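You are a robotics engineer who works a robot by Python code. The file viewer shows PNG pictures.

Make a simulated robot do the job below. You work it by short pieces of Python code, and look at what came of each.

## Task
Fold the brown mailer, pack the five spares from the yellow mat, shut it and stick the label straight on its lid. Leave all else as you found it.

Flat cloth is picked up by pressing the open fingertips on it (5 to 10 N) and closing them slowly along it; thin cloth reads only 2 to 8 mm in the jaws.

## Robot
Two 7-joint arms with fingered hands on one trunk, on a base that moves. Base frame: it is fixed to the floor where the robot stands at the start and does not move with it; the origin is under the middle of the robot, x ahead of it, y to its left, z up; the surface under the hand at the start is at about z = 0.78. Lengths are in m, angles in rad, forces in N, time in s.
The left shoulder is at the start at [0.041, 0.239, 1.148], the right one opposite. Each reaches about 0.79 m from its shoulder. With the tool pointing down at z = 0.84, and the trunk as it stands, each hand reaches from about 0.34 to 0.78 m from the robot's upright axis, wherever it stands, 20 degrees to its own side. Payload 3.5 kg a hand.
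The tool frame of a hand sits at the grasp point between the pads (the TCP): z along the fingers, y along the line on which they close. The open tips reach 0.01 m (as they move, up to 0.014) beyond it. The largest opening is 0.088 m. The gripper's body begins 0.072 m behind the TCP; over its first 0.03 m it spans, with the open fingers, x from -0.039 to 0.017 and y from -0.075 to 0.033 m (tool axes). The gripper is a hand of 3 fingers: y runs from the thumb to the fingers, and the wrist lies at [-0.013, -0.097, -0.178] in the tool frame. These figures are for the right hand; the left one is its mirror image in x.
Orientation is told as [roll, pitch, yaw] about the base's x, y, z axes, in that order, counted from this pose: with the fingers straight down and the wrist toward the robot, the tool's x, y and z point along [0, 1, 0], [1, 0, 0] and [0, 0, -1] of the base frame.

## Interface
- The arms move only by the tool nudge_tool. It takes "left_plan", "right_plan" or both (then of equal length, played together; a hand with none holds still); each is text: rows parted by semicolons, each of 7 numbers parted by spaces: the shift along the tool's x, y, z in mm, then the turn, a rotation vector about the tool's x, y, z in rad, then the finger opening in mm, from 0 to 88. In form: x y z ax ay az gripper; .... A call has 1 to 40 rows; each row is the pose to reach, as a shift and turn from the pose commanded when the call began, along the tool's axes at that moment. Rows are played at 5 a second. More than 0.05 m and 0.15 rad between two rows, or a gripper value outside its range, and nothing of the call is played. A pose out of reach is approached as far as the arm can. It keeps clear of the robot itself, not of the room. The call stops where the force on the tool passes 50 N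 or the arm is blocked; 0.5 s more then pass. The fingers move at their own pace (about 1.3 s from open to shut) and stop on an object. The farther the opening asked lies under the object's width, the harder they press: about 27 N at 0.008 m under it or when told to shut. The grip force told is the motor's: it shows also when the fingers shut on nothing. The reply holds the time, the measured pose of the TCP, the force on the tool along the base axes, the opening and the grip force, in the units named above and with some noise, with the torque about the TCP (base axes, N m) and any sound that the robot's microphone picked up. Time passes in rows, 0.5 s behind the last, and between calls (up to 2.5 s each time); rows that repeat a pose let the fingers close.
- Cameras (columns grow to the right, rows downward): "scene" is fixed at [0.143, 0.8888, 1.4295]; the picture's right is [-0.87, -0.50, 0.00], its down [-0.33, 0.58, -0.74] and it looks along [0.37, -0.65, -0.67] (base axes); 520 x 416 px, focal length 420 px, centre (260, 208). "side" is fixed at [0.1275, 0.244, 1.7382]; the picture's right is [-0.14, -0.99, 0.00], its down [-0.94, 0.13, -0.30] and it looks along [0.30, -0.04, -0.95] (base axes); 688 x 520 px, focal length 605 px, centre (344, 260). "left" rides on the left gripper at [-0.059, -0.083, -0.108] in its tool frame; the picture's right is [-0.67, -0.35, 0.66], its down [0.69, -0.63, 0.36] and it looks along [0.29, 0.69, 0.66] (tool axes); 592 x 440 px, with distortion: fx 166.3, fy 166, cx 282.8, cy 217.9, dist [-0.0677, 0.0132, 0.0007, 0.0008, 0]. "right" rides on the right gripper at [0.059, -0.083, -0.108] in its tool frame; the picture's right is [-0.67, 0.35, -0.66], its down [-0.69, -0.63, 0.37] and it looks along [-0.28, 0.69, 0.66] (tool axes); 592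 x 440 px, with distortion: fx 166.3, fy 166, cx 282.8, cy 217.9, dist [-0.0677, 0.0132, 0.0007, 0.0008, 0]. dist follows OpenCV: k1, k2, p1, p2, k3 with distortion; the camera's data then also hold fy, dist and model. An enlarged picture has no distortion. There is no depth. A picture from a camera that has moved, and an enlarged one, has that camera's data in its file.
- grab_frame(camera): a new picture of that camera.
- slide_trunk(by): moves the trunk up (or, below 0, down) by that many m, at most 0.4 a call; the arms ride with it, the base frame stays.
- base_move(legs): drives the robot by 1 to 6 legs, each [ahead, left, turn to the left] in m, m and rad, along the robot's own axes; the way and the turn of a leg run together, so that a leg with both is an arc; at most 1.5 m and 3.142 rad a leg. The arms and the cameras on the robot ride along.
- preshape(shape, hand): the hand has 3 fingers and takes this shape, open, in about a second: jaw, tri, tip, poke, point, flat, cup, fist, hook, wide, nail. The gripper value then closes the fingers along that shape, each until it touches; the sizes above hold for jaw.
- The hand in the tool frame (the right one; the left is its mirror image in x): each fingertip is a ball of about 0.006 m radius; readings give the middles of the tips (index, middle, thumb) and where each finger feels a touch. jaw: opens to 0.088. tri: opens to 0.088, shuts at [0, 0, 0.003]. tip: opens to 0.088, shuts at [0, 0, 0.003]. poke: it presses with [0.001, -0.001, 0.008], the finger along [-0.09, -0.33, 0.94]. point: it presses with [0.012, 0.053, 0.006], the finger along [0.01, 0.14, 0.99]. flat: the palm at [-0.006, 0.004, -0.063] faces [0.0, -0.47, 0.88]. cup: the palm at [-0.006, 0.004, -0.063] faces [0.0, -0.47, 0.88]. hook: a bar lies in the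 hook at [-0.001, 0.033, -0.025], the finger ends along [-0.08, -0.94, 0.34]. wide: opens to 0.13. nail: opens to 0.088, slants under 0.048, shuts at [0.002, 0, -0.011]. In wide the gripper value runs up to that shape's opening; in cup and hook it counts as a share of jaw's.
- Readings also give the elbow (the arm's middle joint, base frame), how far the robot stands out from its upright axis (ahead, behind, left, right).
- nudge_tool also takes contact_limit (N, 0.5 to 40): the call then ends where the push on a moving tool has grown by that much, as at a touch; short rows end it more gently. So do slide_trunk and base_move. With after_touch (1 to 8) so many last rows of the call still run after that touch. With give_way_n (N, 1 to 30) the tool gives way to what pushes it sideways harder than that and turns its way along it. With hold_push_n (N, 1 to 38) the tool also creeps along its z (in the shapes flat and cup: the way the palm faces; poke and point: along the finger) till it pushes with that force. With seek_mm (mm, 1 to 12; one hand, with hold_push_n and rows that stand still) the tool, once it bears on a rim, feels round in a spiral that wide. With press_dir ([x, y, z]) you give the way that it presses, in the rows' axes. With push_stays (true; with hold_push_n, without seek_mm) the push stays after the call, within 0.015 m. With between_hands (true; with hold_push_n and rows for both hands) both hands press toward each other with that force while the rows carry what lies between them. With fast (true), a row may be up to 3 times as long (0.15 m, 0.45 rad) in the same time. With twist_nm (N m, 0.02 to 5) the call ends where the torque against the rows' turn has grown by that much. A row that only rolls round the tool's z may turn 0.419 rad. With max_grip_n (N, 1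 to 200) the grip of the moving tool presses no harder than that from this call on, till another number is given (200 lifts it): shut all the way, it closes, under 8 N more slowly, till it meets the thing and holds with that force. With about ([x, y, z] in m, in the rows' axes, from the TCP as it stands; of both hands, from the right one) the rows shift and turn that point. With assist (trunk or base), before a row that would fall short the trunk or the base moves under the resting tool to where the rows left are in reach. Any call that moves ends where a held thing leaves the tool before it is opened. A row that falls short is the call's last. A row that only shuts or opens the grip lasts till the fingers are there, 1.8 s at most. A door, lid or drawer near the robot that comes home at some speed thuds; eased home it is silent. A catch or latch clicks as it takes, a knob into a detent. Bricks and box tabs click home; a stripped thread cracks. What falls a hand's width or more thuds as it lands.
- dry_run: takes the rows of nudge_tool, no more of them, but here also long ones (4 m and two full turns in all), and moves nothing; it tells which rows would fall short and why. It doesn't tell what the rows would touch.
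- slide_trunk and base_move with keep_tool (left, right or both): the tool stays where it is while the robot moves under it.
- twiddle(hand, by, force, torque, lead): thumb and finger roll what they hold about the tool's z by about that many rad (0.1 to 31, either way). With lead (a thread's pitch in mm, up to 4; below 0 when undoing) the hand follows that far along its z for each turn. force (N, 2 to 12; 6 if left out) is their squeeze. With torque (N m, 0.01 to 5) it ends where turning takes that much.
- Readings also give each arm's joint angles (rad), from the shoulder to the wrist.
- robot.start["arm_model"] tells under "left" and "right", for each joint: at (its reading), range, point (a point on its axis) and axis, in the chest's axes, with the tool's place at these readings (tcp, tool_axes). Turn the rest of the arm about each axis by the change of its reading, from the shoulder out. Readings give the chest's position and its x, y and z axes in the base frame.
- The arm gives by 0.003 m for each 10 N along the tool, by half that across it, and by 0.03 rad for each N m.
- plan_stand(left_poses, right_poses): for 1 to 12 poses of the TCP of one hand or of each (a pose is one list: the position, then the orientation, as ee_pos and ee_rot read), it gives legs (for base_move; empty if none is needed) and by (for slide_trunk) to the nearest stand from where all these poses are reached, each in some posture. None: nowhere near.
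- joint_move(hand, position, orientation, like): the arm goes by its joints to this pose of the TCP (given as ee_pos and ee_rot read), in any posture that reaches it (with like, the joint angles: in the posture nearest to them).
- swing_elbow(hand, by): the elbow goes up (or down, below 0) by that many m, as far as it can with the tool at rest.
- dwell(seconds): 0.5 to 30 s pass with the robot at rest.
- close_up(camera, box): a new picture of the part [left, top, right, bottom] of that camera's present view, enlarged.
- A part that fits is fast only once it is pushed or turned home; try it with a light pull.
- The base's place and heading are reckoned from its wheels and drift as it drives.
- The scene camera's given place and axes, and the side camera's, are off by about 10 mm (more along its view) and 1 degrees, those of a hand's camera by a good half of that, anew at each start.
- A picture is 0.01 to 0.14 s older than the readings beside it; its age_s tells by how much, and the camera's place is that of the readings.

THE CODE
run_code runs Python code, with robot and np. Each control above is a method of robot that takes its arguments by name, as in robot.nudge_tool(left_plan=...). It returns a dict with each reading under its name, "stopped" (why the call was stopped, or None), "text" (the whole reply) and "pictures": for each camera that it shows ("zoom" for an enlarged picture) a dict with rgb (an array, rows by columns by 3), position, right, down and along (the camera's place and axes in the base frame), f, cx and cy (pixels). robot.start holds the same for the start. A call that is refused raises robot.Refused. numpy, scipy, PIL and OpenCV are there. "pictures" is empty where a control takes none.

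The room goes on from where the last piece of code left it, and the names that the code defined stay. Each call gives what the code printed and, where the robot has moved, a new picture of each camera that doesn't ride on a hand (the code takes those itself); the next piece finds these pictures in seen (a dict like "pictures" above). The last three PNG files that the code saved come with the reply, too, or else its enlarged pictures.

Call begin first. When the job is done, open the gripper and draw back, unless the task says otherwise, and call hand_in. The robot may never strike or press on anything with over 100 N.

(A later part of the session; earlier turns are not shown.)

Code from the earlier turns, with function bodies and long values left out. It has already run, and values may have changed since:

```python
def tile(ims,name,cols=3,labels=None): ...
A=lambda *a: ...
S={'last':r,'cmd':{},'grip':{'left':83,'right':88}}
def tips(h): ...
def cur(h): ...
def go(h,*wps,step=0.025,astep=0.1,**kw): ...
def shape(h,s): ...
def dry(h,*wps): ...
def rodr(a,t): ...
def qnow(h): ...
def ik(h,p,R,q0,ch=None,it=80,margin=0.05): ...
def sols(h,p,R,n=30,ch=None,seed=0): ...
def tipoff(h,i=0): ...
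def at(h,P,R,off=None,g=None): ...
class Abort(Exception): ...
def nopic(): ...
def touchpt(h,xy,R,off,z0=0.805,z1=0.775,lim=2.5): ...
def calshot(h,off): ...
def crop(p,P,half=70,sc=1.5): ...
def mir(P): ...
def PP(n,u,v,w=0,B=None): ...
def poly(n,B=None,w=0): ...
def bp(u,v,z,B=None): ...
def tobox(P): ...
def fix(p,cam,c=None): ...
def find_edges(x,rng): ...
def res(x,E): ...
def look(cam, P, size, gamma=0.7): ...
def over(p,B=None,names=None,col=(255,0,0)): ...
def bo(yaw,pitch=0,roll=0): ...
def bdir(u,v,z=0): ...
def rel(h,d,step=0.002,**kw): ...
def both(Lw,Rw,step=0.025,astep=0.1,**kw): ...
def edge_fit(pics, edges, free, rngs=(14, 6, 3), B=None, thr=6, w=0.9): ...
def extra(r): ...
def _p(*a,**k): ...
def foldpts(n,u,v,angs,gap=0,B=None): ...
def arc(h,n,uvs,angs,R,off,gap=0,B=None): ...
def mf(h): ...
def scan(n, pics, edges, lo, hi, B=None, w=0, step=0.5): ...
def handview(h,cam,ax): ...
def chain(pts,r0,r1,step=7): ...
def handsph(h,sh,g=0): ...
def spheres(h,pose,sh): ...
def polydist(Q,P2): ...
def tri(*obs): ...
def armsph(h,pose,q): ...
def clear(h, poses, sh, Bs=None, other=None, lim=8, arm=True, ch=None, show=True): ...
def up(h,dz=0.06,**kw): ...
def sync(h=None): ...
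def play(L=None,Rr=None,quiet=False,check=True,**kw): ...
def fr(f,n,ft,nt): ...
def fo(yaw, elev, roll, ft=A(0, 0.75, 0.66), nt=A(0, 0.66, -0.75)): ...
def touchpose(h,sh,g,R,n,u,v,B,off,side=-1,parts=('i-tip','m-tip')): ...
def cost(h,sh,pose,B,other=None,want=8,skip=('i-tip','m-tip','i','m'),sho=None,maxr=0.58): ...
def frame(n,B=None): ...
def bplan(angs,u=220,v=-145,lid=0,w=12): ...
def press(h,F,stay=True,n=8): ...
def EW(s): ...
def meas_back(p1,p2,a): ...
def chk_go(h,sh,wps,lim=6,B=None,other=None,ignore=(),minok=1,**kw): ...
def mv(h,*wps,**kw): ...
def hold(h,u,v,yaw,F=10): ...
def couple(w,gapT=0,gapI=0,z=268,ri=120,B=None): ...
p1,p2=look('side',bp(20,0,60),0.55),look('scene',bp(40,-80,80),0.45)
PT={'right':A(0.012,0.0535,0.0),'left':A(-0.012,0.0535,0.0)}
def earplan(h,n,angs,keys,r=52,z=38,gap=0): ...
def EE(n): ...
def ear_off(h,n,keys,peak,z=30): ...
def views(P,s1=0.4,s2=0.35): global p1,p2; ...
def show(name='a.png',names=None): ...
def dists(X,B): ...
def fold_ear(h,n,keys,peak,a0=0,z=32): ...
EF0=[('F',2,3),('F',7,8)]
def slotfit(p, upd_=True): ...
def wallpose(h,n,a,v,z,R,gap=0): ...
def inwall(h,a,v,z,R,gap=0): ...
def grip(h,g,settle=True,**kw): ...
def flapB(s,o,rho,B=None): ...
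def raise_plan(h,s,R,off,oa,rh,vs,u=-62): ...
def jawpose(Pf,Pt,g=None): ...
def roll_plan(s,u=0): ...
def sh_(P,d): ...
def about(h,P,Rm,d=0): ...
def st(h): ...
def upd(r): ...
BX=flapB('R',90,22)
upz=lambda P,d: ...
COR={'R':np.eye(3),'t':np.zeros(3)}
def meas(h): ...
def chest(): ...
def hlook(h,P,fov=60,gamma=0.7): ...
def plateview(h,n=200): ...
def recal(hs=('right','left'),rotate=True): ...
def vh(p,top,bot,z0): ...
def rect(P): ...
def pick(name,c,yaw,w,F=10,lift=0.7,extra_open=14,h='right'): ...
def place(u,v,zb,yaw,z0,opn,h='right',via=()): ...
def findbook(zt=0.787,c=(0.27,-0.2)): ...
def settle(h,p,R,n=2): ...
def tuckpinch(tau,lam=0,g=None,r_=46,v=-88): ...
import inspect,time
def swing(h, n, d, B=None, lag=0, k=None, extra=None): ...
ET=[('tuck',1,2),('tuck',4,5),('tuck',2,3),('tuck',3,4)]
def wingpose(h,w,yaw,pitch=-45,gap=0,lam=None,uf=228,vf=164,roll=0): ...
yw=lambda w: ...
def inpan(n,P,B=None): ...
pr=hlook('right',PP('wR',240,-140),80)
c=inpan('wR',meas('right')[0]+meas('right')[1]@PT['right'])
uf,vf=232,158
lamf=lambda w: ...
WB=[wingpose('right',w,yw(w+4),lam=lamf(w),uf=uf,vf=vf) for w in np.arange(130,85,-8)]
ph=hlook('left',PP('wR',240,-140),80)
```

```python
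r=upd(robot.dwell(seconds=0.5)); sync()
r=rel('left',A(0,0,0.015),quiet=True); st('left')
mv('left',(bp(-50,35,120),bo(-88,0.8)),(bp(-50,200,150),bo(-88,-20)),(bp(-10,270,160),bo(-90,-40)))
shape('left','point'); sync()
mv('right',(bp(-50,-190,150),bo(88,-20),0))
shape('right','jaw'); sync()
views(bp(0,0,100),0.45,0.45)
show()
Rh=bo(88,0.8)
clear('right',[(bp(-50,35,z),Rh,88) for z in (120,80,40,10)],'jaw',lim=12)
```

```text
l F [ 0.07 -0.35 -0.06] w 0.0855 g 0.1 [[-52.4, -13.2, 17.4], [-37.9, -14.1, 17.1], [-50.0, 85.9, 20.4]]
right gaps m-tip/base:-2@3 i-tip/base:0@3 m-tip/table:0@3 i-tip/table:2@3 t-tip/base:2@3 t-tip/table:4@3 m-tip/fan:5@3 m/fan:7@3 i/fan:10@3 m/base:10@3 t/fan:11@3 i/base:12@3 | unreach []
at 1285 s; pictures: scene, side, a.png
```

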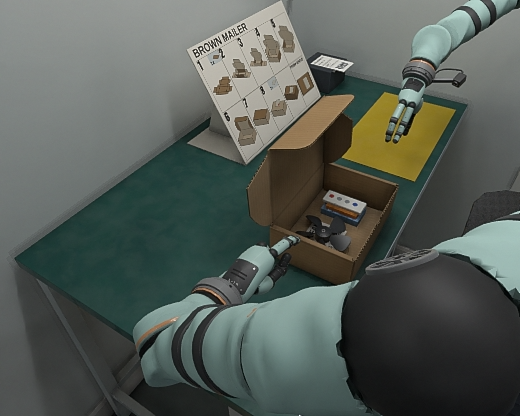

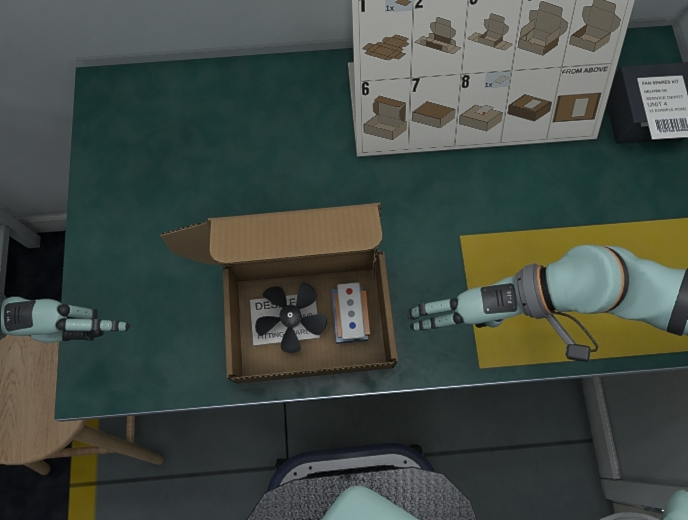

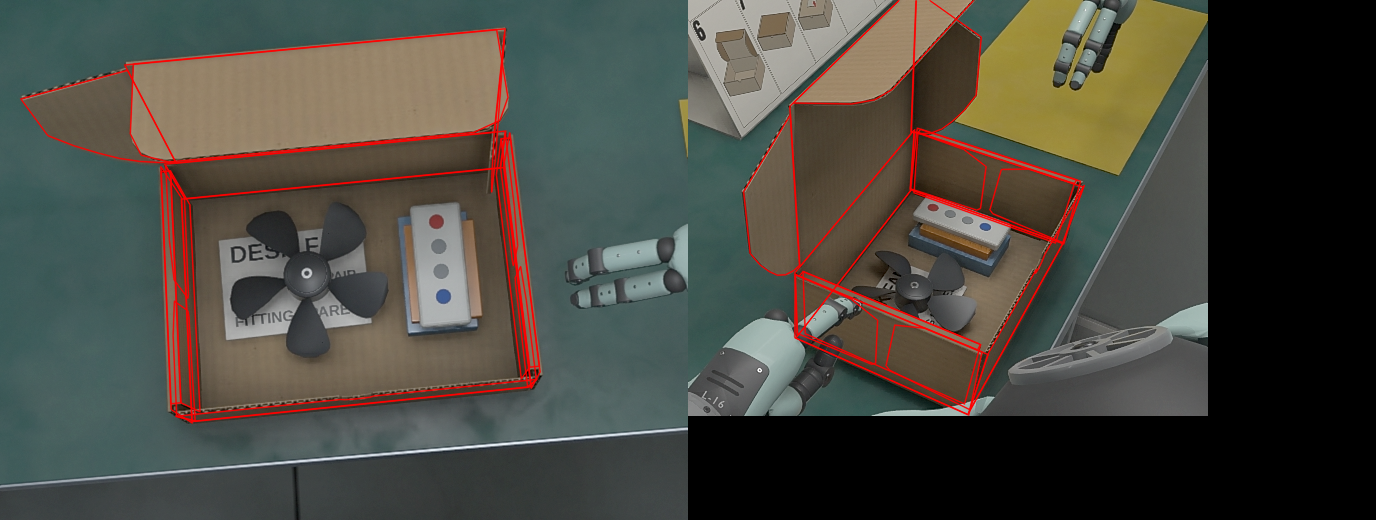

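```python
mv('right',(bp(-50,-60,135),bo(88,-5),88),(bp(-51,35,120),Rh,88),(bp(-51,35,40),Rh,88))
hold('right',-51,35,88,10); st('right')
LID0=-1.5
ywl=lambda w: np.interp(w,[0,135],[103,50])
WB=[wingpose('left',w,ywl(w),vf=166) for w in np.arange(0,139,6)]
clear('left',[a for a,b in WB],'point',[b for a,b in WB],other=('right',cur('right'),'jaw'),lim=15)
P0=wingpose('left',0,103,gap=10,vf=166)[0]
mv('left',(P0[0]+bdir(-5,50,20),bo(-98,-45),0),(P0[0]+bdir(0,25,10),bo(-101,-45),0),P0); st('left')
views(bp(60,80,160),0.45,0.45); show()
```

```text
STOP: stopped in row 6 (right hand): touch
R [0.2844 0.3079 0.7922] rpy [-0.3  0.2 86.5] F [0.1, -1.9, 12.8] w 0.0812 g 0.1 {'mean force': [0.3, -1.22, 8.34], 'touch': [None, [-0.0084, 0.0525, 0.0103], None]}
r F [ 0.69 -2.39 10.22] w 0.0812 g 0.0 [[-51.5, 83.7, 7.1], [-36.4, 84.6, 5.8], [-50.4, -15.3, 9.0]]
left gaps i-tip/wL:-0@23 i/wL:3@0 | unreach []
l F [ 0.11  0.1  -0.21] w 0.0812 g 0.1 [[106.2, 163.2, 145.3], [142.3, 231.9, 136.6], [109.9, 198.5, 140.8]]
at 1306 s; pictures: scene, side, a.png
```

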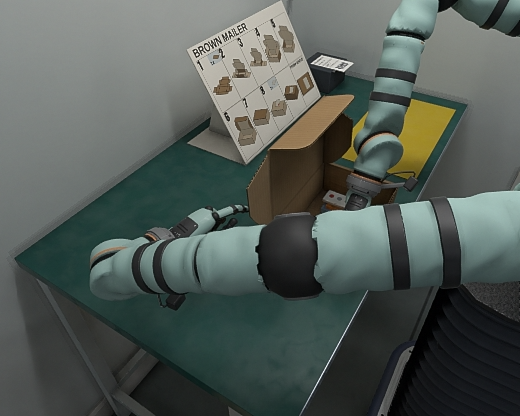

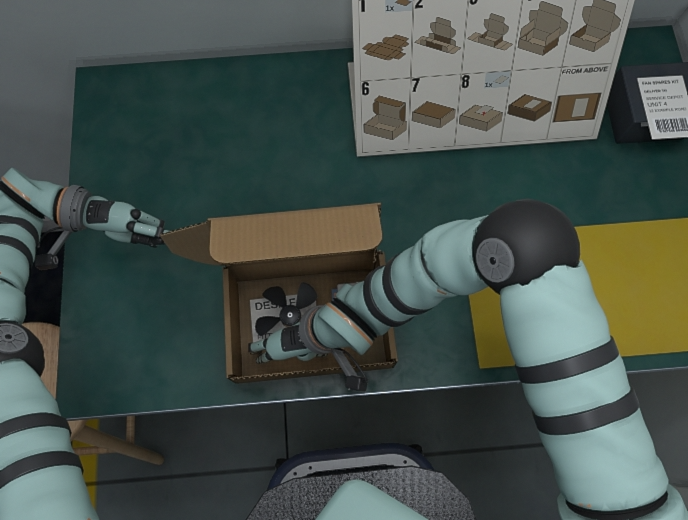

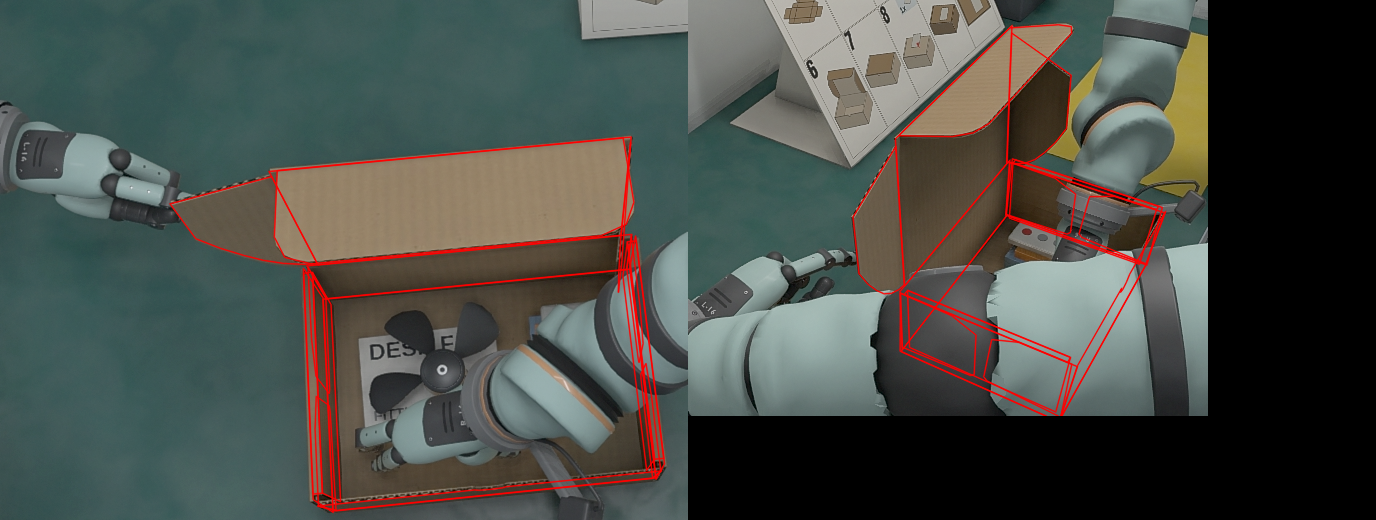

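```python
print(tobox(COR['R']@np.array(S['last']['right_elbow'])+COR['t']) if 'right_elbow' in S['last'] else [k for k in S['last']])
WB=[wingpose('left',w,ywl(w),vf=166,lam=np.interp(w,[0,20,35,70],[-1.5,4,8,8])) for w in np.arange(0,67,6)]
r=go('left',*[a for a,b in WB],contact_limit=10); st('right'); st('left')
BX.update(wL=63,lid=9)
views(bp(60,40,160),0.45,0.45)
ETK=[('tuck',1,2),('tuck',4,5),('tuck',7,0),('tuck',0,1)]
BX['lid']=scan('lid',[p1,p2],ETK,-8,30)
BX['wL']=scan('wL',[p1,p2],EW('L'),40,90)
show()
print(inpan('wL',meas('left')[0]+meas('left')[1]@PT['left']))
```

```text
[ -48.9121 -213.4514  437.    ]
L [0.3701 0.4482 0.883 ] rpy [ -0.3 -45.  -78. ] F [1.0, 1.6, 0.1] w 0.0812 g 0.1 {'touch': [[-0.0157, 0.0563, 0.0046], None, None]}
r F [-0.69 -1.02  8.93] w 0.0813 g 0.1 [[-51.8, 83.9, 8.2], [-38.2, 84.8, 7.8], [-50.2, -15.1, 10.3]]
l F [ 0.59  1.44 -0.09] w 0.0812 g 0.1 [[31.3, 138.8, 138.9], [33.1, 217.3, 131.2], [18.7, 173.2, 135.4]]
scan lid [(6.5, 1370), (29.5, 602), (-4.0, 354)]
scan wL [(68.0, 125), (88.0, 118), (72.0, 115)]
[226.1486 168.5836  -8.6707]
at 1316 s; pictures: scene, side, a.png
```

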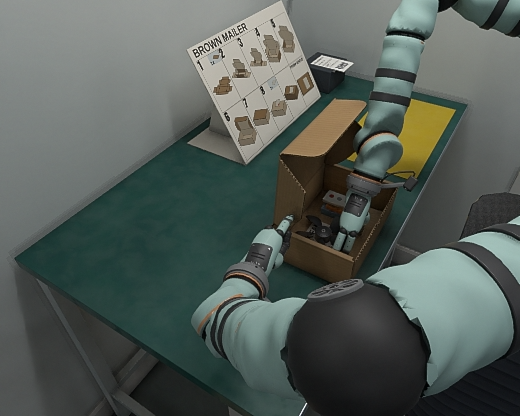

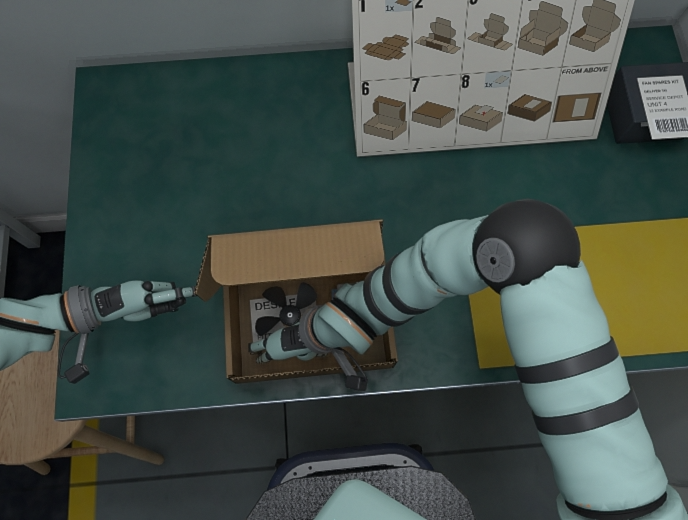

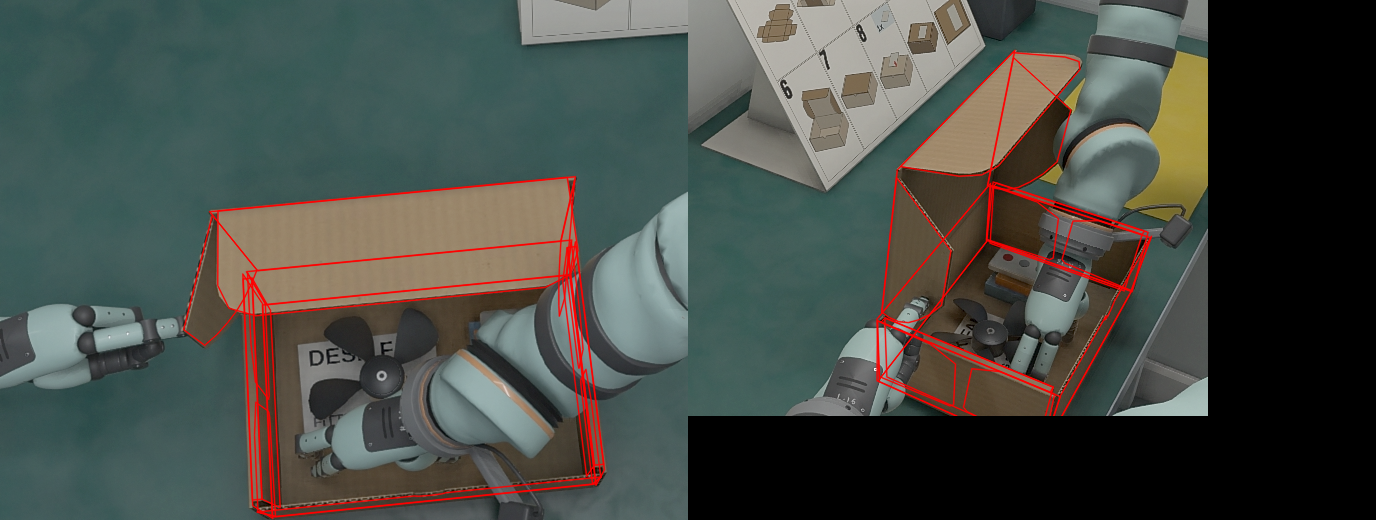

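```python
uf,vf=227,167
lamf=lambda w: np.interp(w,[68,100,135],[6.5,3,-2])
WB=[wingpose('left',w,ywl(w),lam=lamf(w),uf=uf,vf=vf) for w in list(np.arange(72,133,6))+[136]]
clear('left',[a for a,b in WB],'point',[b for a,b in WB],other=('right',cur('right'),'jaw'),lim=15)
r=go('left',*[a for a,b in WB],contact_limit=8); st('right'); st('left')
BX.update(wL=134,lid=-3)
views(bp(60,40,160),0.45,0.45)
BX['lid']=scan('lid',[p1,p2],ETK,-12,15)
EWF=lambda s:[('w'+s,6,7),('w'+s,5,6),('w'+s,4,5)]
scan('wL',[p1,p2],EW('L'),115,150); pk=tile([over(p1),over(p2)],'b.png',2)
WB=[wingpose('left',w,ywl(w),lam=lamf(w),uf=uf,vf=vf) for w in np.arange(128,83,-8)]
r=go('left',*[a for a,b in WB],quiet=True); r=rel('left',bdir(-15,50,0),step=0.02,quiet=True); st('left')
views(bp(60,40,160),0.45,0.45)
BX['lid']=scan('lid',[p1,p2],ETK,-12,15)
BX['wL']=scan('wL',[p1,p2],EW('L'),75,115)
show()
```

```text
left gaps i-tip/wL:-0@11 i/wL:10@0 | unreach []
L [0.3669 0.3801 0.8925] rpy [  0.5 -45.3 -52.1] F [-1.5, 3.4, -0.2] w 0.0 g 0.1 {'touch': [[-0.0096, 0.0591, 0.0041], None, None]}
r F [-0.16 -1.74  9.92] w 0.0814 g 0.0 [[-51.7, 83.7, 8.6], [-38.1, 84.6, 8.2], [-50.3, -15.3, 10.5]]
l F [-1.32  1.76 -0.13] w 0.0 g 0.1 [[46.4, 75.2, 149.1], [13.8, 145.4, 140.9], [20.6, 99.5, 145.2]]
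scan lid [(-4.0, 1196), (14.0, 252), (8.5, 186)]
scan wL [(127.0, 84), (132.0, 82), (133.0, 82)]
l F [-0.29  0.15  0.17] w 0.0 g 0.1 [[10.8, 168.8, 141.1], [2.8, 246.5, 133.6], [-5.0, 200.7, 137.5]]
scan lid [(-1.5, 1378), (-3.5, 613), (5.5, 126)]
scan wL [(103.0, 72), (104.5, 69), (88.5, 68)]
at 1334 s; pictures: scene, side, b.png, a.png
```

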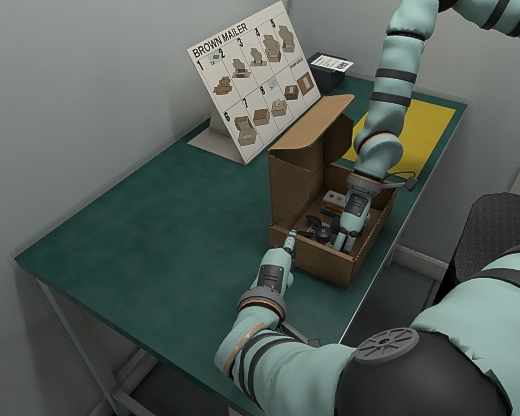

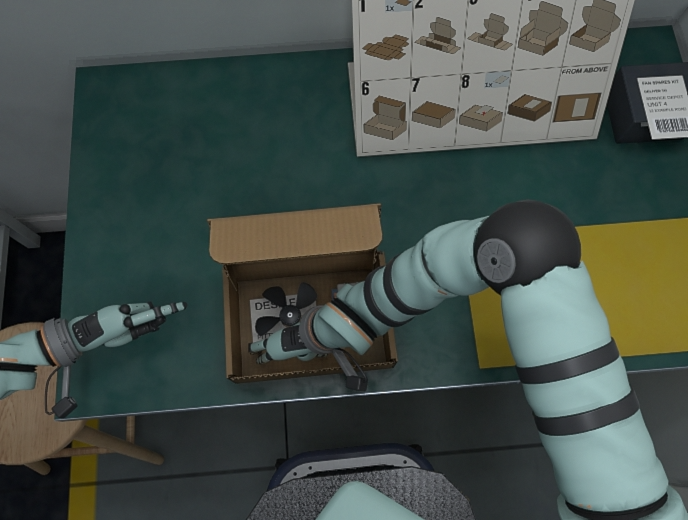

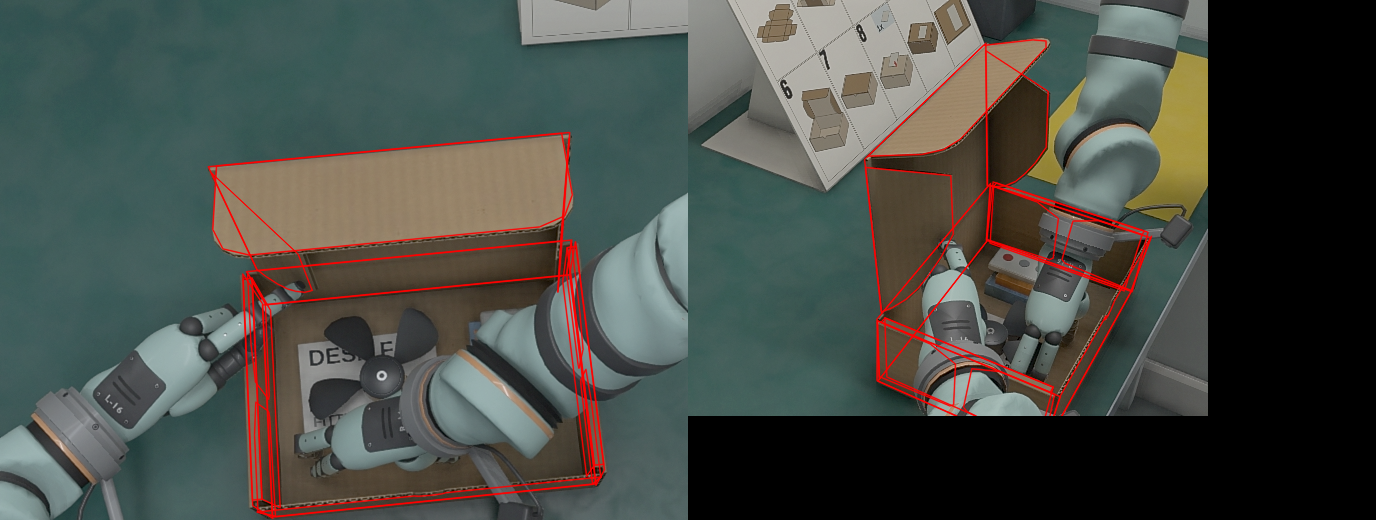

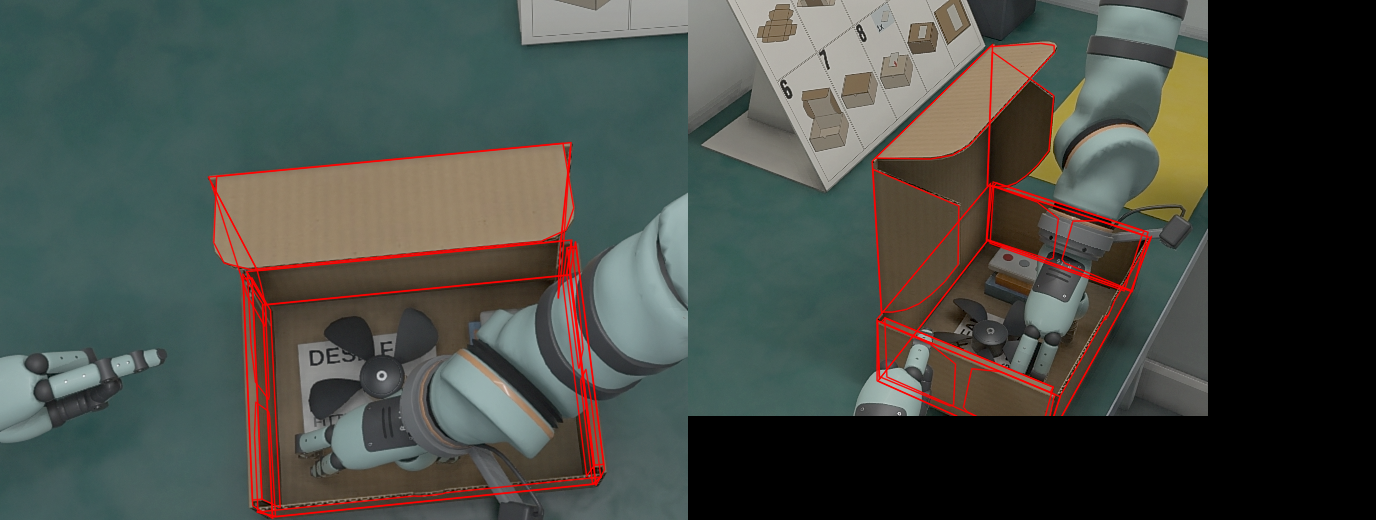

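```python
r=upd(robot.dwell(seconds=0.5)); sync()
r=rel('right',A(0,0,0.015),quiet=True); st('right')
mv('right',(bp(-52,35,120),Rh,88),(bp(-60,-60,135),bo(88,-5),88),(bp(-60,-200,160),bo(80,-30),88))
shape('right','point'); sync()
views(bp(20,0,120),0.45,0.45)
pl=hlook('left',bp(40,60,150),90); pr=hlook('right',bp(40,-60,150),90)
BX['lid']=scan('lid',[p1,p2],ETK,-12,15)
BX['tuck']=scan('tuck',[p1,p2],ET,60,95)
BX['wL']=scan('wL',[p1,p2,pl,pr],EW('L'),85,115)
BX['wR']=scan('wR',[p1,p2,pl,pr],EW('R'),85,115)
scan('F',[p1,p2],EF0,80,95)
tile([over(p1),over(p2),over(pl),over(pr)],'a.png',2)
def closepose(h,lam,tau,yaw,pitch,r_=50,v=0,gap=0,roll=0):
    B=dict(BX,lid=lam,tuck=tau); return at(h,PP('tuck',322.5+r_,v,-(6.9+gap),B),bo(yaw,pitch,roll),PT[h],0),B
lams=np.arange(0,71,5); tauf=lambda l: np.interp(l,[-1.5,25,55,70],[76,90,104,103])
for v in (0,-40,30):
  for y0,y1,q0,q1 in ((55,50,-35,-50),(60,45,-30,-55),(70,60,-35,-45),(50,35,-30,-45)):
    WB=[closepose('right',l,tauf(l),np.interp(l,[0,70],[y0,y1]),np.interp(l,[0,70],[q0,q1]),v=v) for l in lams]
    print(v,y0,y1,q0,q1,end=' '); clear('right',[a for a,b in WB],'point',[b for a,b in WB],lim=10)
```

```text
r F [-0.04  0.15 -0.15] w 0.0813 g 0.1 [[-51.5, 83.1, 17.7], [-37.5, 83.4, 18.2], [-50.3, -15.8, 21.3]]
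scan lid [(-1.5, 1403), (-3.5, 615), (-6.5, 154)]
scan tuck [(74.5, 874), (81.5, 139), (93.0, 35)]
scan wL [(103.0, 157), (107.0, 136), (112.5, 98)]
scan wR [(99.5, 329), (98.5, 325), (102.0, 270)]
scan F [(86.5, 301), (88.5, 174), (81.0, 127)]
0 55 50 -35 -50 right gaps m/tuck:-7@4 m-tip/tuck:-6@0 m/F:-5@14 t/tuck:-2@0 t-tip/tuck:-2@0 i-tip/tuck:-0@14 i/tuck:6@0 | unreach [(5, 5), (6, 7), (7, 6)]
0 60 45 -30 -55 right gaps m/tuck:-6@3 m/F:-5@14 t/tuck:-5@0 i-tip/tuck:-0@13 m-tip/tuck:1@0 t-tip/tuck:2@0 i/tuck:7@0 t-base/tuck:8@0 | unreach [(5, 3), (6, 6), (7, 6)]
0 70 60 -35 -45 right gaps m/tuck:-7@0 t/tuck:-7@2 m/F:-6@14 t-base/tuck:-4@0 m-tip/tuck:-2@2 i-tip/tuck:-0@0 t-tip/tuck:-0@0 m-tip/F:1@14 i/tuck:5@14 t/F:8@14 t-tip/F:8@14 | unreach []
0 50 35 -30 -45 right gaps m/tuck:-7@0 i-tip/tuck:-1@14 t/tuck:1@0 t-tip/tuck:1@0 m-tip/tuck:2@0 m/F:5@14 i/tuck:7@0 | unreach [(3, 7), (4, 17), (5, 24), (6, 28), (7, 28), (8, 24), (9, 17), (10, 8)]
-40 55 50 -35 -50 right gaps m/tuck:-7@4 m/F:-5@14 t/tuck:-2@0 t-tip/tuck:-2@0 i-tip/tuck:-0@14 m-tip/tuck:4@0 i/tuck:6@0 i-tip/F:9@14 | unreach [(4, 9), (5, 14), (6, 16), (7, 15), (8, 11), (9, 5)]
-40 60 45 -30 -55 right gaps m/tuck:-6@3 m/F:-5@14 t/tuck:-5@0 i-tip/tuck:-0@13 t-tip/tuck:2@0 m-tip/tuck:6@0 i/tuck:7@0 i-tip/F:9@14 | unreach [(4, 5), (5, 12), (6, 15), (7, 15), (8, 11), (9, 4)]
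-40 70 60 -35 -45 right gaps m/tuck:-7@0 t/tuck:-7@2 m/F:-6@14 i-tip/tuck:-0@0 t-tip/tuck:-0@0 m-tip/F:1@14 m-tip/tuck:2@0 i/tuck:5@14 m-tip/eFR:6@14 t-base/tuck:8@0 t/F:8@14 t-tip/F:8@14 i-tip/F:9@14 | unreach []
-40 50 35 -30 -45 right gaps m/tuck:-7@0 i-tip/tuck:-1@14 t/tuck:1@0 t-tip/tuck:1@0 m/F:5@14 i/tuck:7@0 m-tip/tuck:8@0 i-tip/F:9@14 | unreach [(2, 6), (3, 19), (4, 31), (5, 41), (6, 47), (7, 50), (8, 50), (9, 47), (10, 24), (11, 13)]
30 55 50 -35 -50 right gaps m/tuck:-7@4 m-tip/tuck:-6@0 m/F:-5@14 t/tuck:-2@0 t-tip/tuck:-2@0 i-tip/tuck:-0@14 i/tuck:6@0 i-tip/F:9@14 | unreach []
30 60 45 -30 -55 right gaps m/tuck:-6@3 m/F:-5@14 t/tuck:-5@0 i-tip/tuck:-0@13 m-tip/tuck:1@0 t-tip/tuck:2@0 i/tuck:7@0 t-base/tuck:8@0 i-tip/F:9@14 | unreach []
30 70 60 -35 -45 right gaps m/tuck:-7@0 t/tuck:-7@2 m/F:-6@14 t-base/tuck:-4@0 m-tip/tuck:-2@2 i-tip/tuck:-0@0 t-tip/tuck:-0@0 m-tip/F:1@14 i/tuck:5@14 i-tip/F:9@14 t/F:10@14 | unreach []
30 50 35 -30 -45 right gaps m/tuck:-7@0 i-tip/tuck:-1@14 t/tuck:1@0 t-tip/tuck:1@0 m-tip/tuck:2@0 m/F:5@14 i/tuck:7@0 i-tip/F:9@14 | unreach [(4, 3), (5, 9), (6, 12), (7, 12), (8, 8)]
at 1346 s; pictures: scene, side, a.png
```

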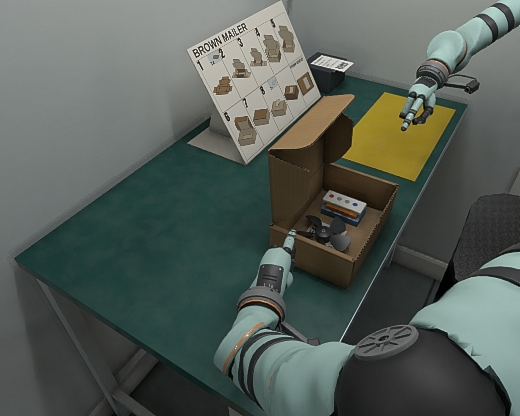

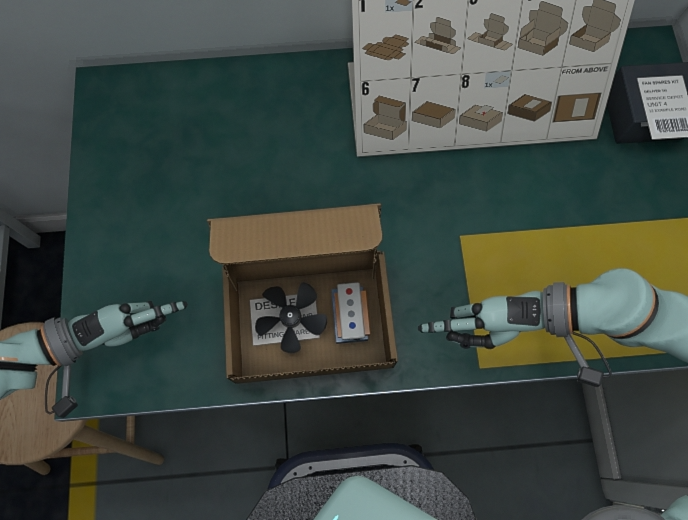

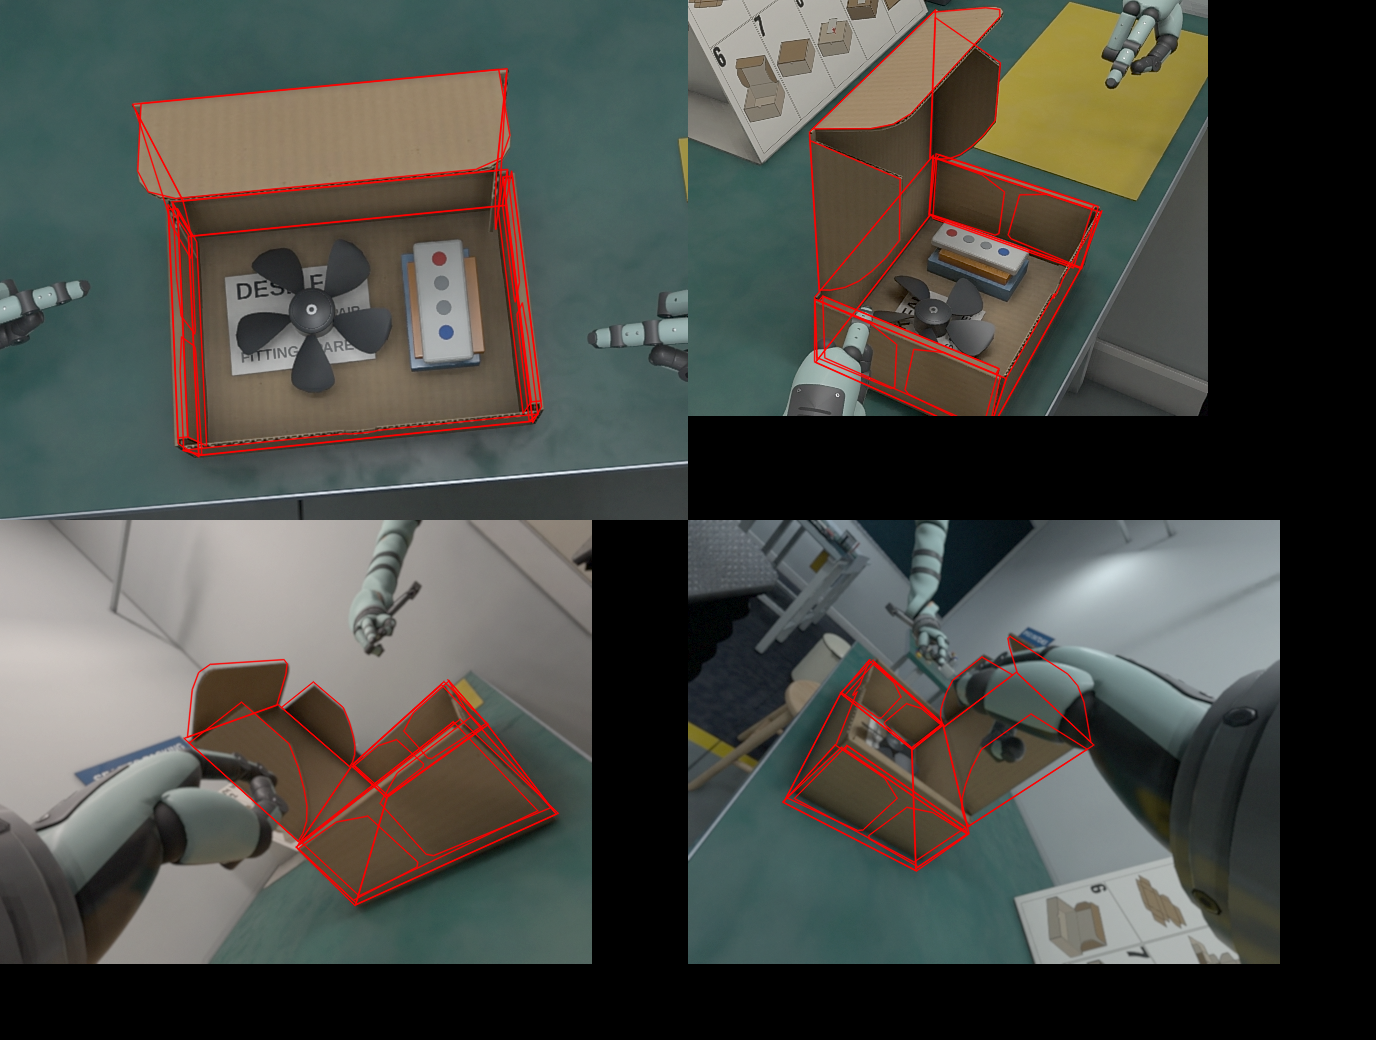

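```python
def score(h,pose,B,sh='point',skip=('i-tip',)):
    nm,X=spheres(h,pose,sh); D=dists(X,B); m=np.array([not any(n==s for s in skip) for n in nm]); best=(9,'')
    for n,d in D.items():
        dd=d+np.array([0.004 if k=='i' else 0 for k in nm]); i=np.argmin(np.where(m,dd,9))
        if dd[i]<best[0]: best=(dd[i],nm[i]+'/'+n)
    return best
q0=qnow('right')
for lam in (0,20,40,55,68):
    res=[]
    for yaw in (30,45,60,75):
        for pitch in (0,-10,-20,-35,-50,-65):
            for roll in (-40,-20,0,20):
                P,B=closepose('right',lam,tauf(lam),yaw,pitch,v=30,roll=roll); s=score('right',P,B)
                if s[0]>0.007:
                    q,e=ik('right',P[0],P[1],q0,None,margin=0.05)
                    if e<0.001: res.append((round(s[0]*1000),yaw,pitch,roll))
    print(lam,res)
```

```text
0 [(10, 30, 0, -40), (14, 30, 0, -20), (15, 30, 0, 0), (9, 30, 0, 20), (10, 30, -10, -20), (11, 30, -10, 0), (10, 45, 0, -40), (13, 45, 0, -20), (15, 45, 0, 0), (11, 45, 0, 20), (9, 45, -10, -20), (10, 45, -10, 0), (9, 60, 0, -40), (13, 60, 0, -20), (15, 60, 0, 0), (15, 60, 0, 20), (8, 60, -10, -20), (8, 60, -10, 0), (8, 75, 0, -40), (13, 75, 0, -20), (15, 75, 0, 0), (15, 75, 0, 20), (9, 75, -10, 0), (10, 75, -10, 20)]
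20 [(14, 30, 0, -40), (16, 30, 0, -20), (16, 30, 0, 0), (14, 30, 0, 20), (14, 30, -10, -40), (16, 30, -10, -20), (16, 30, -10, 0), (12, 30, -10, 20), (14, 30, -20, -40), (15, 30, -20, -20), (10, 30, -35, -40), (13, 30, -35, -20), (15, 45, 0, -40), (16, 45, 0, -20), (16, 45, 0, 0), (13, 45, 0, 20), (14, 45, -10, -40), (16, 45, -10, -20), (15, 45, -10, 0), (9, 45, -10, 20), (14, 45, -20, -40), (15, 45, -20, -20), (12, 45, -20, 0), (9, 45, -35, -40), (15, 60, 0, -40), (16, 60, 0, -20), (15, 60, 0, 0), (10, 60, 0, 20), (14, 60, -10, -40), (15, 60, -10, -20), (15, 60, -10, 0), (14, 60, -20, -20), (8, 60, -20, 0), (7, 60, -35, -40), (15, 75, 0, -40), (16, 75, 0, -20), (15, 75, 0, 0), (8, 75, 0, 20), (14, 75, -10, -40), (15, 75, -10, -20), (13, 75, -10, 0), (9, 75, -20, -20)]
40 [(15, 30, 0, -40), (15, 30, 0, -20), (14, 30, 0, 0), (11, 30, 0, 20), (15, 30, -10, -40), (15, 30, -10, -20), (15, 30, -20, -40), (15, 30, -35, -40), (16, 30, -35, -20), (15, 30, -50, -40), (15, 30, -50, -20), (9, 30, -50, 0), (12, 30, -65, -40), (11, 30, -65, -20), (15, 45, 0, -40), (15, 45, 0, -20), (13, 45, 0, 0), (8, 45, 0, 20), (16, 45, -10, -40), (15, 45, -10, -20), (16, 45, -20, -40), (16, 45, -35, -40), (15, 45, -50, -40), (10, 45, -50, -20), (12, 45, -65, -40), (16, 60, 0, -40), (15, 60, 0, -20), (12, 60, 0, 0), (10, 60, -10, 0), (15, 60, -35, -40), (10, 60, -50, -40), (15, 75, 0, -20), (14, 75, -10, -20)]
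55 [(13, 30, 0, -40), (12, 30, 0, -20), (10, 30, 0, 0), (8, 30, 0, 20), (14, 30, -10, -40), (13, 30, -10, -20), (15, 30, -20, -40), (15, 30, -35, -40), (15, 30, -35, -20), (14, 30, -35, 0), (9, 30, -35, 20), (16, 30, -50, -40), (16, 30, -50, -20), (14, 30, -50, 0), (15, 30, -65, -40), (15, 30, -65, -20), (10, 30, -65, 0), (14, 45, 0, -40), (12, 45, 0, -20), (10, 45, 0, 0), (15, 45, -10, -40), (13, 45, -10, -20), (16, 45, -35, -40), (15, 45, -35, -20), (9, 45, -35, 0), (16, 45, -50, -40), (15, 45, -50, -20), (15, 45, -65, -40), (12, 45, -65, -20), (14, 60, 0, -40), (12, 60, 0, -20), (15, 60, -10, -40), (15, 60, -20, -40), (15, 60, -35, -40), (11, 60, -35, -20), (15, 60, -50, -40), (7, 60, -50, -20), (12, 60, -65, -40), (14, 75, 0, -40), (12, 75, -35, -40)]
68 [(11, 30, 0, -40), (10, 30, 0, -20), (8, 30, 0, 0), (12, 30, -10, -40), (11, 30, -10, -20), (9, 30, -10, 0), (11, 30, -20, 0), (9, 30, -20, 20), (15, 30, -35, -40), (14, 30, -35, -20), (13, 30, -35, 0), (16, 30, -50, -40), (15, 30, -50, -20), (9, 30, -50, 0), (12, 30, -65, -40), (13, 30, -65, -20), (12, 45, 0, -40), (10, 45, 0, -20), (13, 45, -10, -40), (11, 45, -10, -20), (8, 45, -10, 0), (12, 45, -20, -20), (15, 45, -35, -40), (14, 45, -35, -20), (9, 45, -35, 0), (16, 45, -50, -40), (10, 45, -50, -20), (12, 45, -65, -40), (13, 60, 0, -40), (14, 60, -10, -40), (8, 60, -10, -20), (14, 60, -20, -40), (9, 60, -20, -20), (15, 60, -35, -40), (9, 60, -35, -20), (9, 60, -50, -40), (10, 75, 0, -40), (11, 75, -10, -40), (11, 75, -20, -40), (10, 75, -35, -40)]
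at 1346 s; pictures: none, as the robot has not moved
```

```python
Rb=bo(-108,-40)
Pb=wallpose('left','B',BX['B'],82,42,Rb,gap=0.5)
clear('left',[Pb],'point',lim=15)
mv('left',(cur('left')[0]+bdir(20,40,0),bo(-85,-45),0),(Pb[0]+bdir(15,110,40),bo(-100,-42),0),(Pb[0]+bdir(10,20,5),Rb,0),(Pb[0]+bdir(6,0,0),Rb,0))
r=go('left',Pb,step=0.002,contact_limit=1.0); st('left')
def cp(l,tau=None,gap=0,r_=None):
    return closepose('right',l,tauf(l) if tau is None else tau,45,np.interp(l,[0,20,45,70],[-3,-15,-33,-35]),r_=np.interp(l,[0,70],[56,51]) if r_ is None else r_,v=30,gap=gap,roll=np.interp(l,[0,20,45,70],[-15,-25,-40,-40]))
tauf=lambda l: np.interp(l,[-1.5,25,55,70],[75,90,104,104])
WB=[cp(l) for l in np.arange(-1.5,71,4)]
clear('right',[a for a,b in WB],'point',[b for a,b in WB],other=('left',cur('left'),'point'),lim=12)
P0=cp(-1.5,gap=15)[0]
wp=[(bp(-70,-200,290),bo(65,-15,-5),0),(P0[0]+bdir(-20,-60,25),P0[1],0),P0]
dry('right',*wp,*[a for a,b in WB[::2]]);
```

```text
left gaps i-tip/B:0@0 i/B:4@0 t-tip/B:8@0 t-tip/eBL:8@0 t-tip/oL:9@0 t/oL:11@0 t/B:11@0 t/eBL:11@0 i/eBL:13@0 t-tip/iL:13@0 | unreach [(0, 3)]
Traceback (most recent call last):
  File "code42", line 12, in mv
    kw.setdefault('quiet',True); kw.setdefault('other','auto'); return chk_go(h,S['last'][h+'_shape'],wps,**kw)
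                                                                       ~~~~~~^^^^^^^^^^^^^^^^^^^^^^^^^^^^^^^^^^
  File "code42", line 10, in chk_go
    return go(h,*wps,**kw)
  File "code6", line 65, in go
    return play(**{'L' if h=='left' else 'Rr':P},**kw)
  File "code33", line 14, in play
    if 'short' in t: raise Abort(str(len(idx))+' rows; '+' | '.join(l for l in t.split('\n') if 'fingertips' not in l))
                     ^^^^^^^^^^^^^^^^^^^^^^^^^^^^^^^^^^^^^^^^^^^^^^^^^^^^^^^^^^^^^^^^^^^^^^^^^^^^^^^^^^^^^^^^^^^^^^^^^^
Abort: 13 rows; left hand would fall short: row 8, 9, 10, 11, 12, 13 (row 8: the arm is stretched; short by 0.012 m and 0.035 rad; the last pose is in reach with the trunk moved by -0.1 m; with assist the robot looks for a place from which the rows are in reach)
at 1346 s; pictures: scene, side
```

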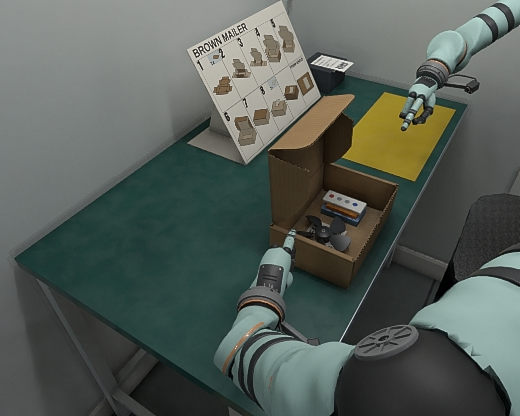

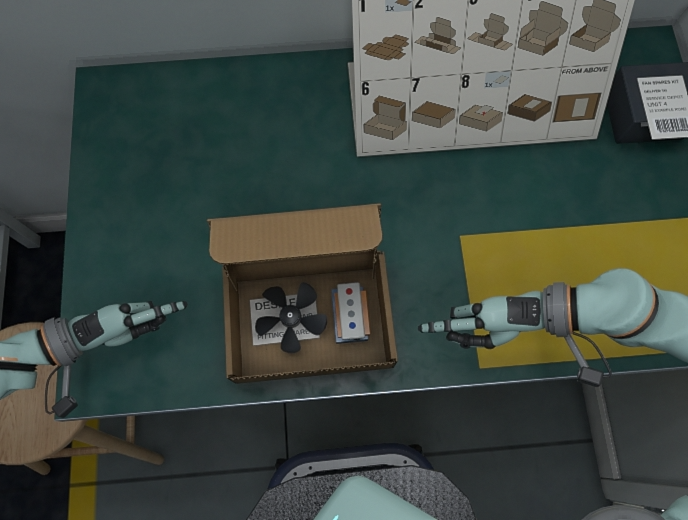

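```python
q0=qnow('left')
for v,z in ((82,50),(92,55),(100,55)):
    res=[]
    for yaw in (-85,-92,-100):
        for pitch in (0,-10,-20,-30,-40):
            for roll in (-25,-12,0,12,25):
                P=wallpose('left','B',BX['B'],v,z,bo(yaw,pitch,roll),gap=0.5); s=score('left',P,BX)
                if s[0]>0.005:
                    q,e=ik('left',P[0]+bdir(12,10,0),P[1],q0,None,margin=0.05)
                    if e<0.0005: res.append((round(s[0]*1000),yaw,pitch,roll))
    print(v,z,res)
```

```text
82 50 [(7, -92, 0, -25), (7, -92, -10, -25), (8, -92, -20, -25), (11, -100, 0, -25), (5, -100, 0, -12), (6, -100, -10, -12), (7, -100, -20, -12)]
92 55 [(6, -85, -30, -25), (7, -92, 0, -25), (8, -92, -10, -25), (8, -92, -20, -25), (5, -92, -40, -12), (11, -100, 0, -25), (5, -100, 0, -12), (6, -100, -10, -12), (7, -100, -20, -12)]
100 55 [(6, -85, 0, -25), (8, -85, -10, -25), (9, -85, -20, -25), (5, -85, -20, -12), (10, -85, -30, -25), (7, -85, -30, -12), (7, -85, -40, -12), (8, -92, 0, -25), (10, -92, -10, -25), (6, -92, -10, -12), (10, -92, -20, -25), (8, -92, -20, -12), (8, -92, -30, -12), (5, -92, -30, 0), (8, -92, -40, -12), (5, -92, -40, 0), (11, -100, 0, -25), (7, -100, 0, -12), (8, -100, -10, -12), (5, -100, -10, 0), (9, -100, -20, -12), (6, -100, -20, 0), (7, -100, -30, 0), (7, -100, -40, 0)]
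at 1346 s; pictures: none, as the robot has not moved
```

```python
Rb=bo(-92,-15,-25)
Pb=wallpose('left','B',BX['B'],92,55,Rb,gap=0.5)
mv('left',(cur('left')[0]+bdir(20,20,0),bo(-80,-35,-10),0),(Pb[0]+bdir(5,75,40),bo(-88,-22,-20),0),(Pb[0]+bdir(8,20,5),Rb,0),(Pb[0]+bdir(6,0,0),Rb,0))
r=go('left',Pb,step=0.002,contact_limit=1.0); st('left')
def cp(l,tau=None,gap=0,r_=None):
    return closepose('right',l,tauf(l) if tau is None else tau,45,np.interp(l,[0,20,45,70],[-3,-15,-33,-35]),r_=np.interp(l,[0,70],[56,51]) if r_ is None else r_,v=30,gap=gap,roll=np.interp(l,[0,20,45,70],[-15,-25,-40,-40]))
tauf=lambda l: np.interp(l,[-1.5,25,55,70],[75,90,104,104])
WB=[cp(l) for l in np.arange(-1.5,71,4)]
clear('right',[a for a,b in WB],'point',[b for a,b in WB],other=('left',cur('left'),'point'),lim=12)
P0=cp(-1.5,gap=15)[0]
wp=[(bp(-70,-200,290),bo(65,-15,-5),0),(P0[0]+bdir(-20,-60,25),P0[1],0),P0]
dry('right',*wp,*[a for a,b in WB[::2]]);
```

```text
L [0.4394 0.4088 0.8163] rpy [-24.8 -15.1 -93.3] F [-0.3, 0.6, 0.1] w 0.0 g 0.1 
l F [0.06 0.46 0.01] w 0.0 g 0.0 [[90.3, 91.7, 54.2], [131.5, 156.2, 72.0], [98.1, 123.9, 67.8]]
right gaps i-tip/tuck:-1@17 i-tip/F:8@18 i/F:9@18 i/tuck:9@0 | unreach [(10, 13), (11, 29), (12, 40), (13, 42), (14, 44), (15, 45), (16, 46), (17, 46), (18, 45)]
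right hand would fall short: row 2, 3, 4, 5, 6, 7, 8, 9, 10, 11, 12, 13 (row 2: joint 5, 7 at its end (1 is at the shoulder); short by 0.013 m and 0.052 rad; another posture of the arm reaches the last pose; with assist the robot looks for a place from which the rows are in reach)
right fingertips at the last pose, as now bent (base frame): [[0.257, 0.303, 0.868], [0.19, 0.262, 0.876], [0.223, 0.294, 0.865]]
at 1351 s; pictures: scene, side
```

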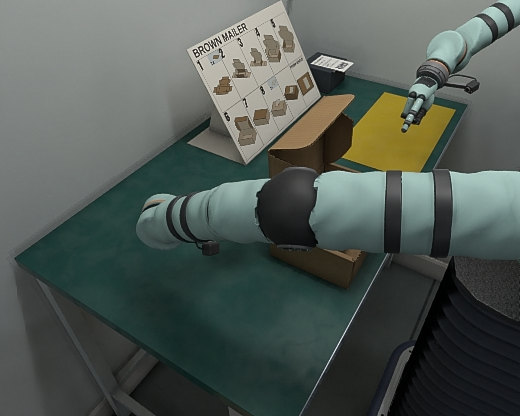

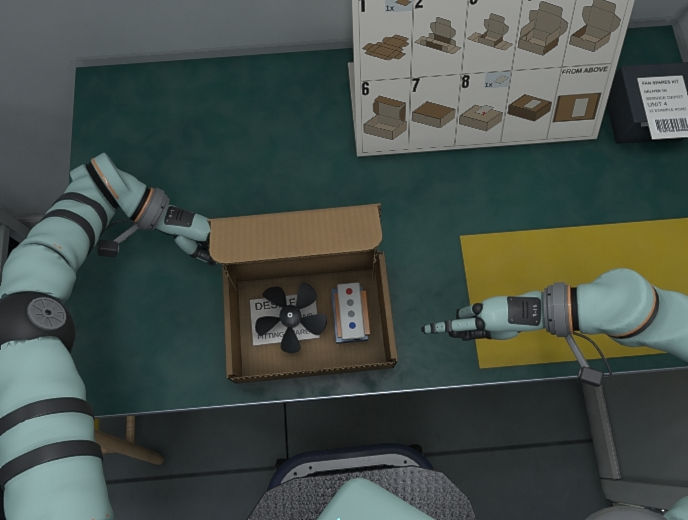

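```python
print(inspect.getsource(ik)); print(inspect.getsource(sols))
am=robot.start['arm_model']['right']; print([np.round(j['range'],2).tolist() for j in (am['joints'] if 'joints' in am else am)] if not isinstance(am,dict) or 'joints' in am else am.keys())
print(np.round(qnow('right'),2))
for l in (0,20,40,55,70):
    P=cp(l)[0]; print(l,[np.round(s,2).tolist() for s in sols('right',P[0],P[1])][:4])
```

```text
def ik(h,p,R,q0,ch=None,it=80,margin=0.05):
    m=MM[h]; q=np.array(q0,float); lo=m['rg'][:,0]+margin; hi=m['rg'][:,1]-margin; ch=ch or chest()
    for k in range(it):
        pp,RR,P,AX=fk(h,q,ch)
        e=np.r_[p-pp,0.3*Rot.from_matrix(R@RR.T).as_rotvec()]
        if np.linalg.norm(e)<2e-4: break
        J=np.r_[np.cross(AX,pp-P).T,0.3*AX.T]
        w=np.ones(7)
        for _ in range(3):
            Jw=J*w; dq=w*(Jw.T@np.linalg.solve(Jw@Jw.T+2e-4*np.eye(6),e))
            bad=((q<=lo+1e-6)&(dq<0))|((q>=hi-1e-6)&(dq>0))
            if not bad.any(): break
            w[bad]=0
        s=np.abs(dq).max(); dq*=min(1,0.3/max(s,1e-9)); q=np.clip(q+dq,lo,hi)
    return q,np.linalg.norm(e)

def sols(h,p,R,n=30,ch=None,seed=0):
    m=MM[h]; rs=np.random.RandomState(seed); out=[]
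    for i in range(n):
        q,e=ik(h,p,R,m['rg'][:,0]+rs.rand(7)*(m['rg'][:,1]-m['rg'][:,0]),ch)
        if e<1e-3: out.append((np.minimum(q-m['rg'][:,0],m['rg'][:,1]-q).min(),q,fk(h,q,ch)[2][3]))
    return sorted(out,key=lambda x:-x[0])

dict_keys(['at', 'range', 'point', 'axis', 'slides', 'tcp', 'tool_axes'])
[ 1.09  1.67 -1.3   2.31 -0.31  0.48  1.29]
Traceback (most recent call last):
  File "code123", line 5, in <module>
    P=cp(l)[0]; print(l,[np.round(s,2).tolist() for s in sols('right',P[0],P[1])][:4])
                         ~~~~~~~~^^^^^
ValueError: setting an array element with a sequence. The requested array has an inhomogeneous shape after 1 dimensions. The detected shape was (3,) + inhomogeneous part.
at 1351 s; pictures: none, as the robot has not moved
```

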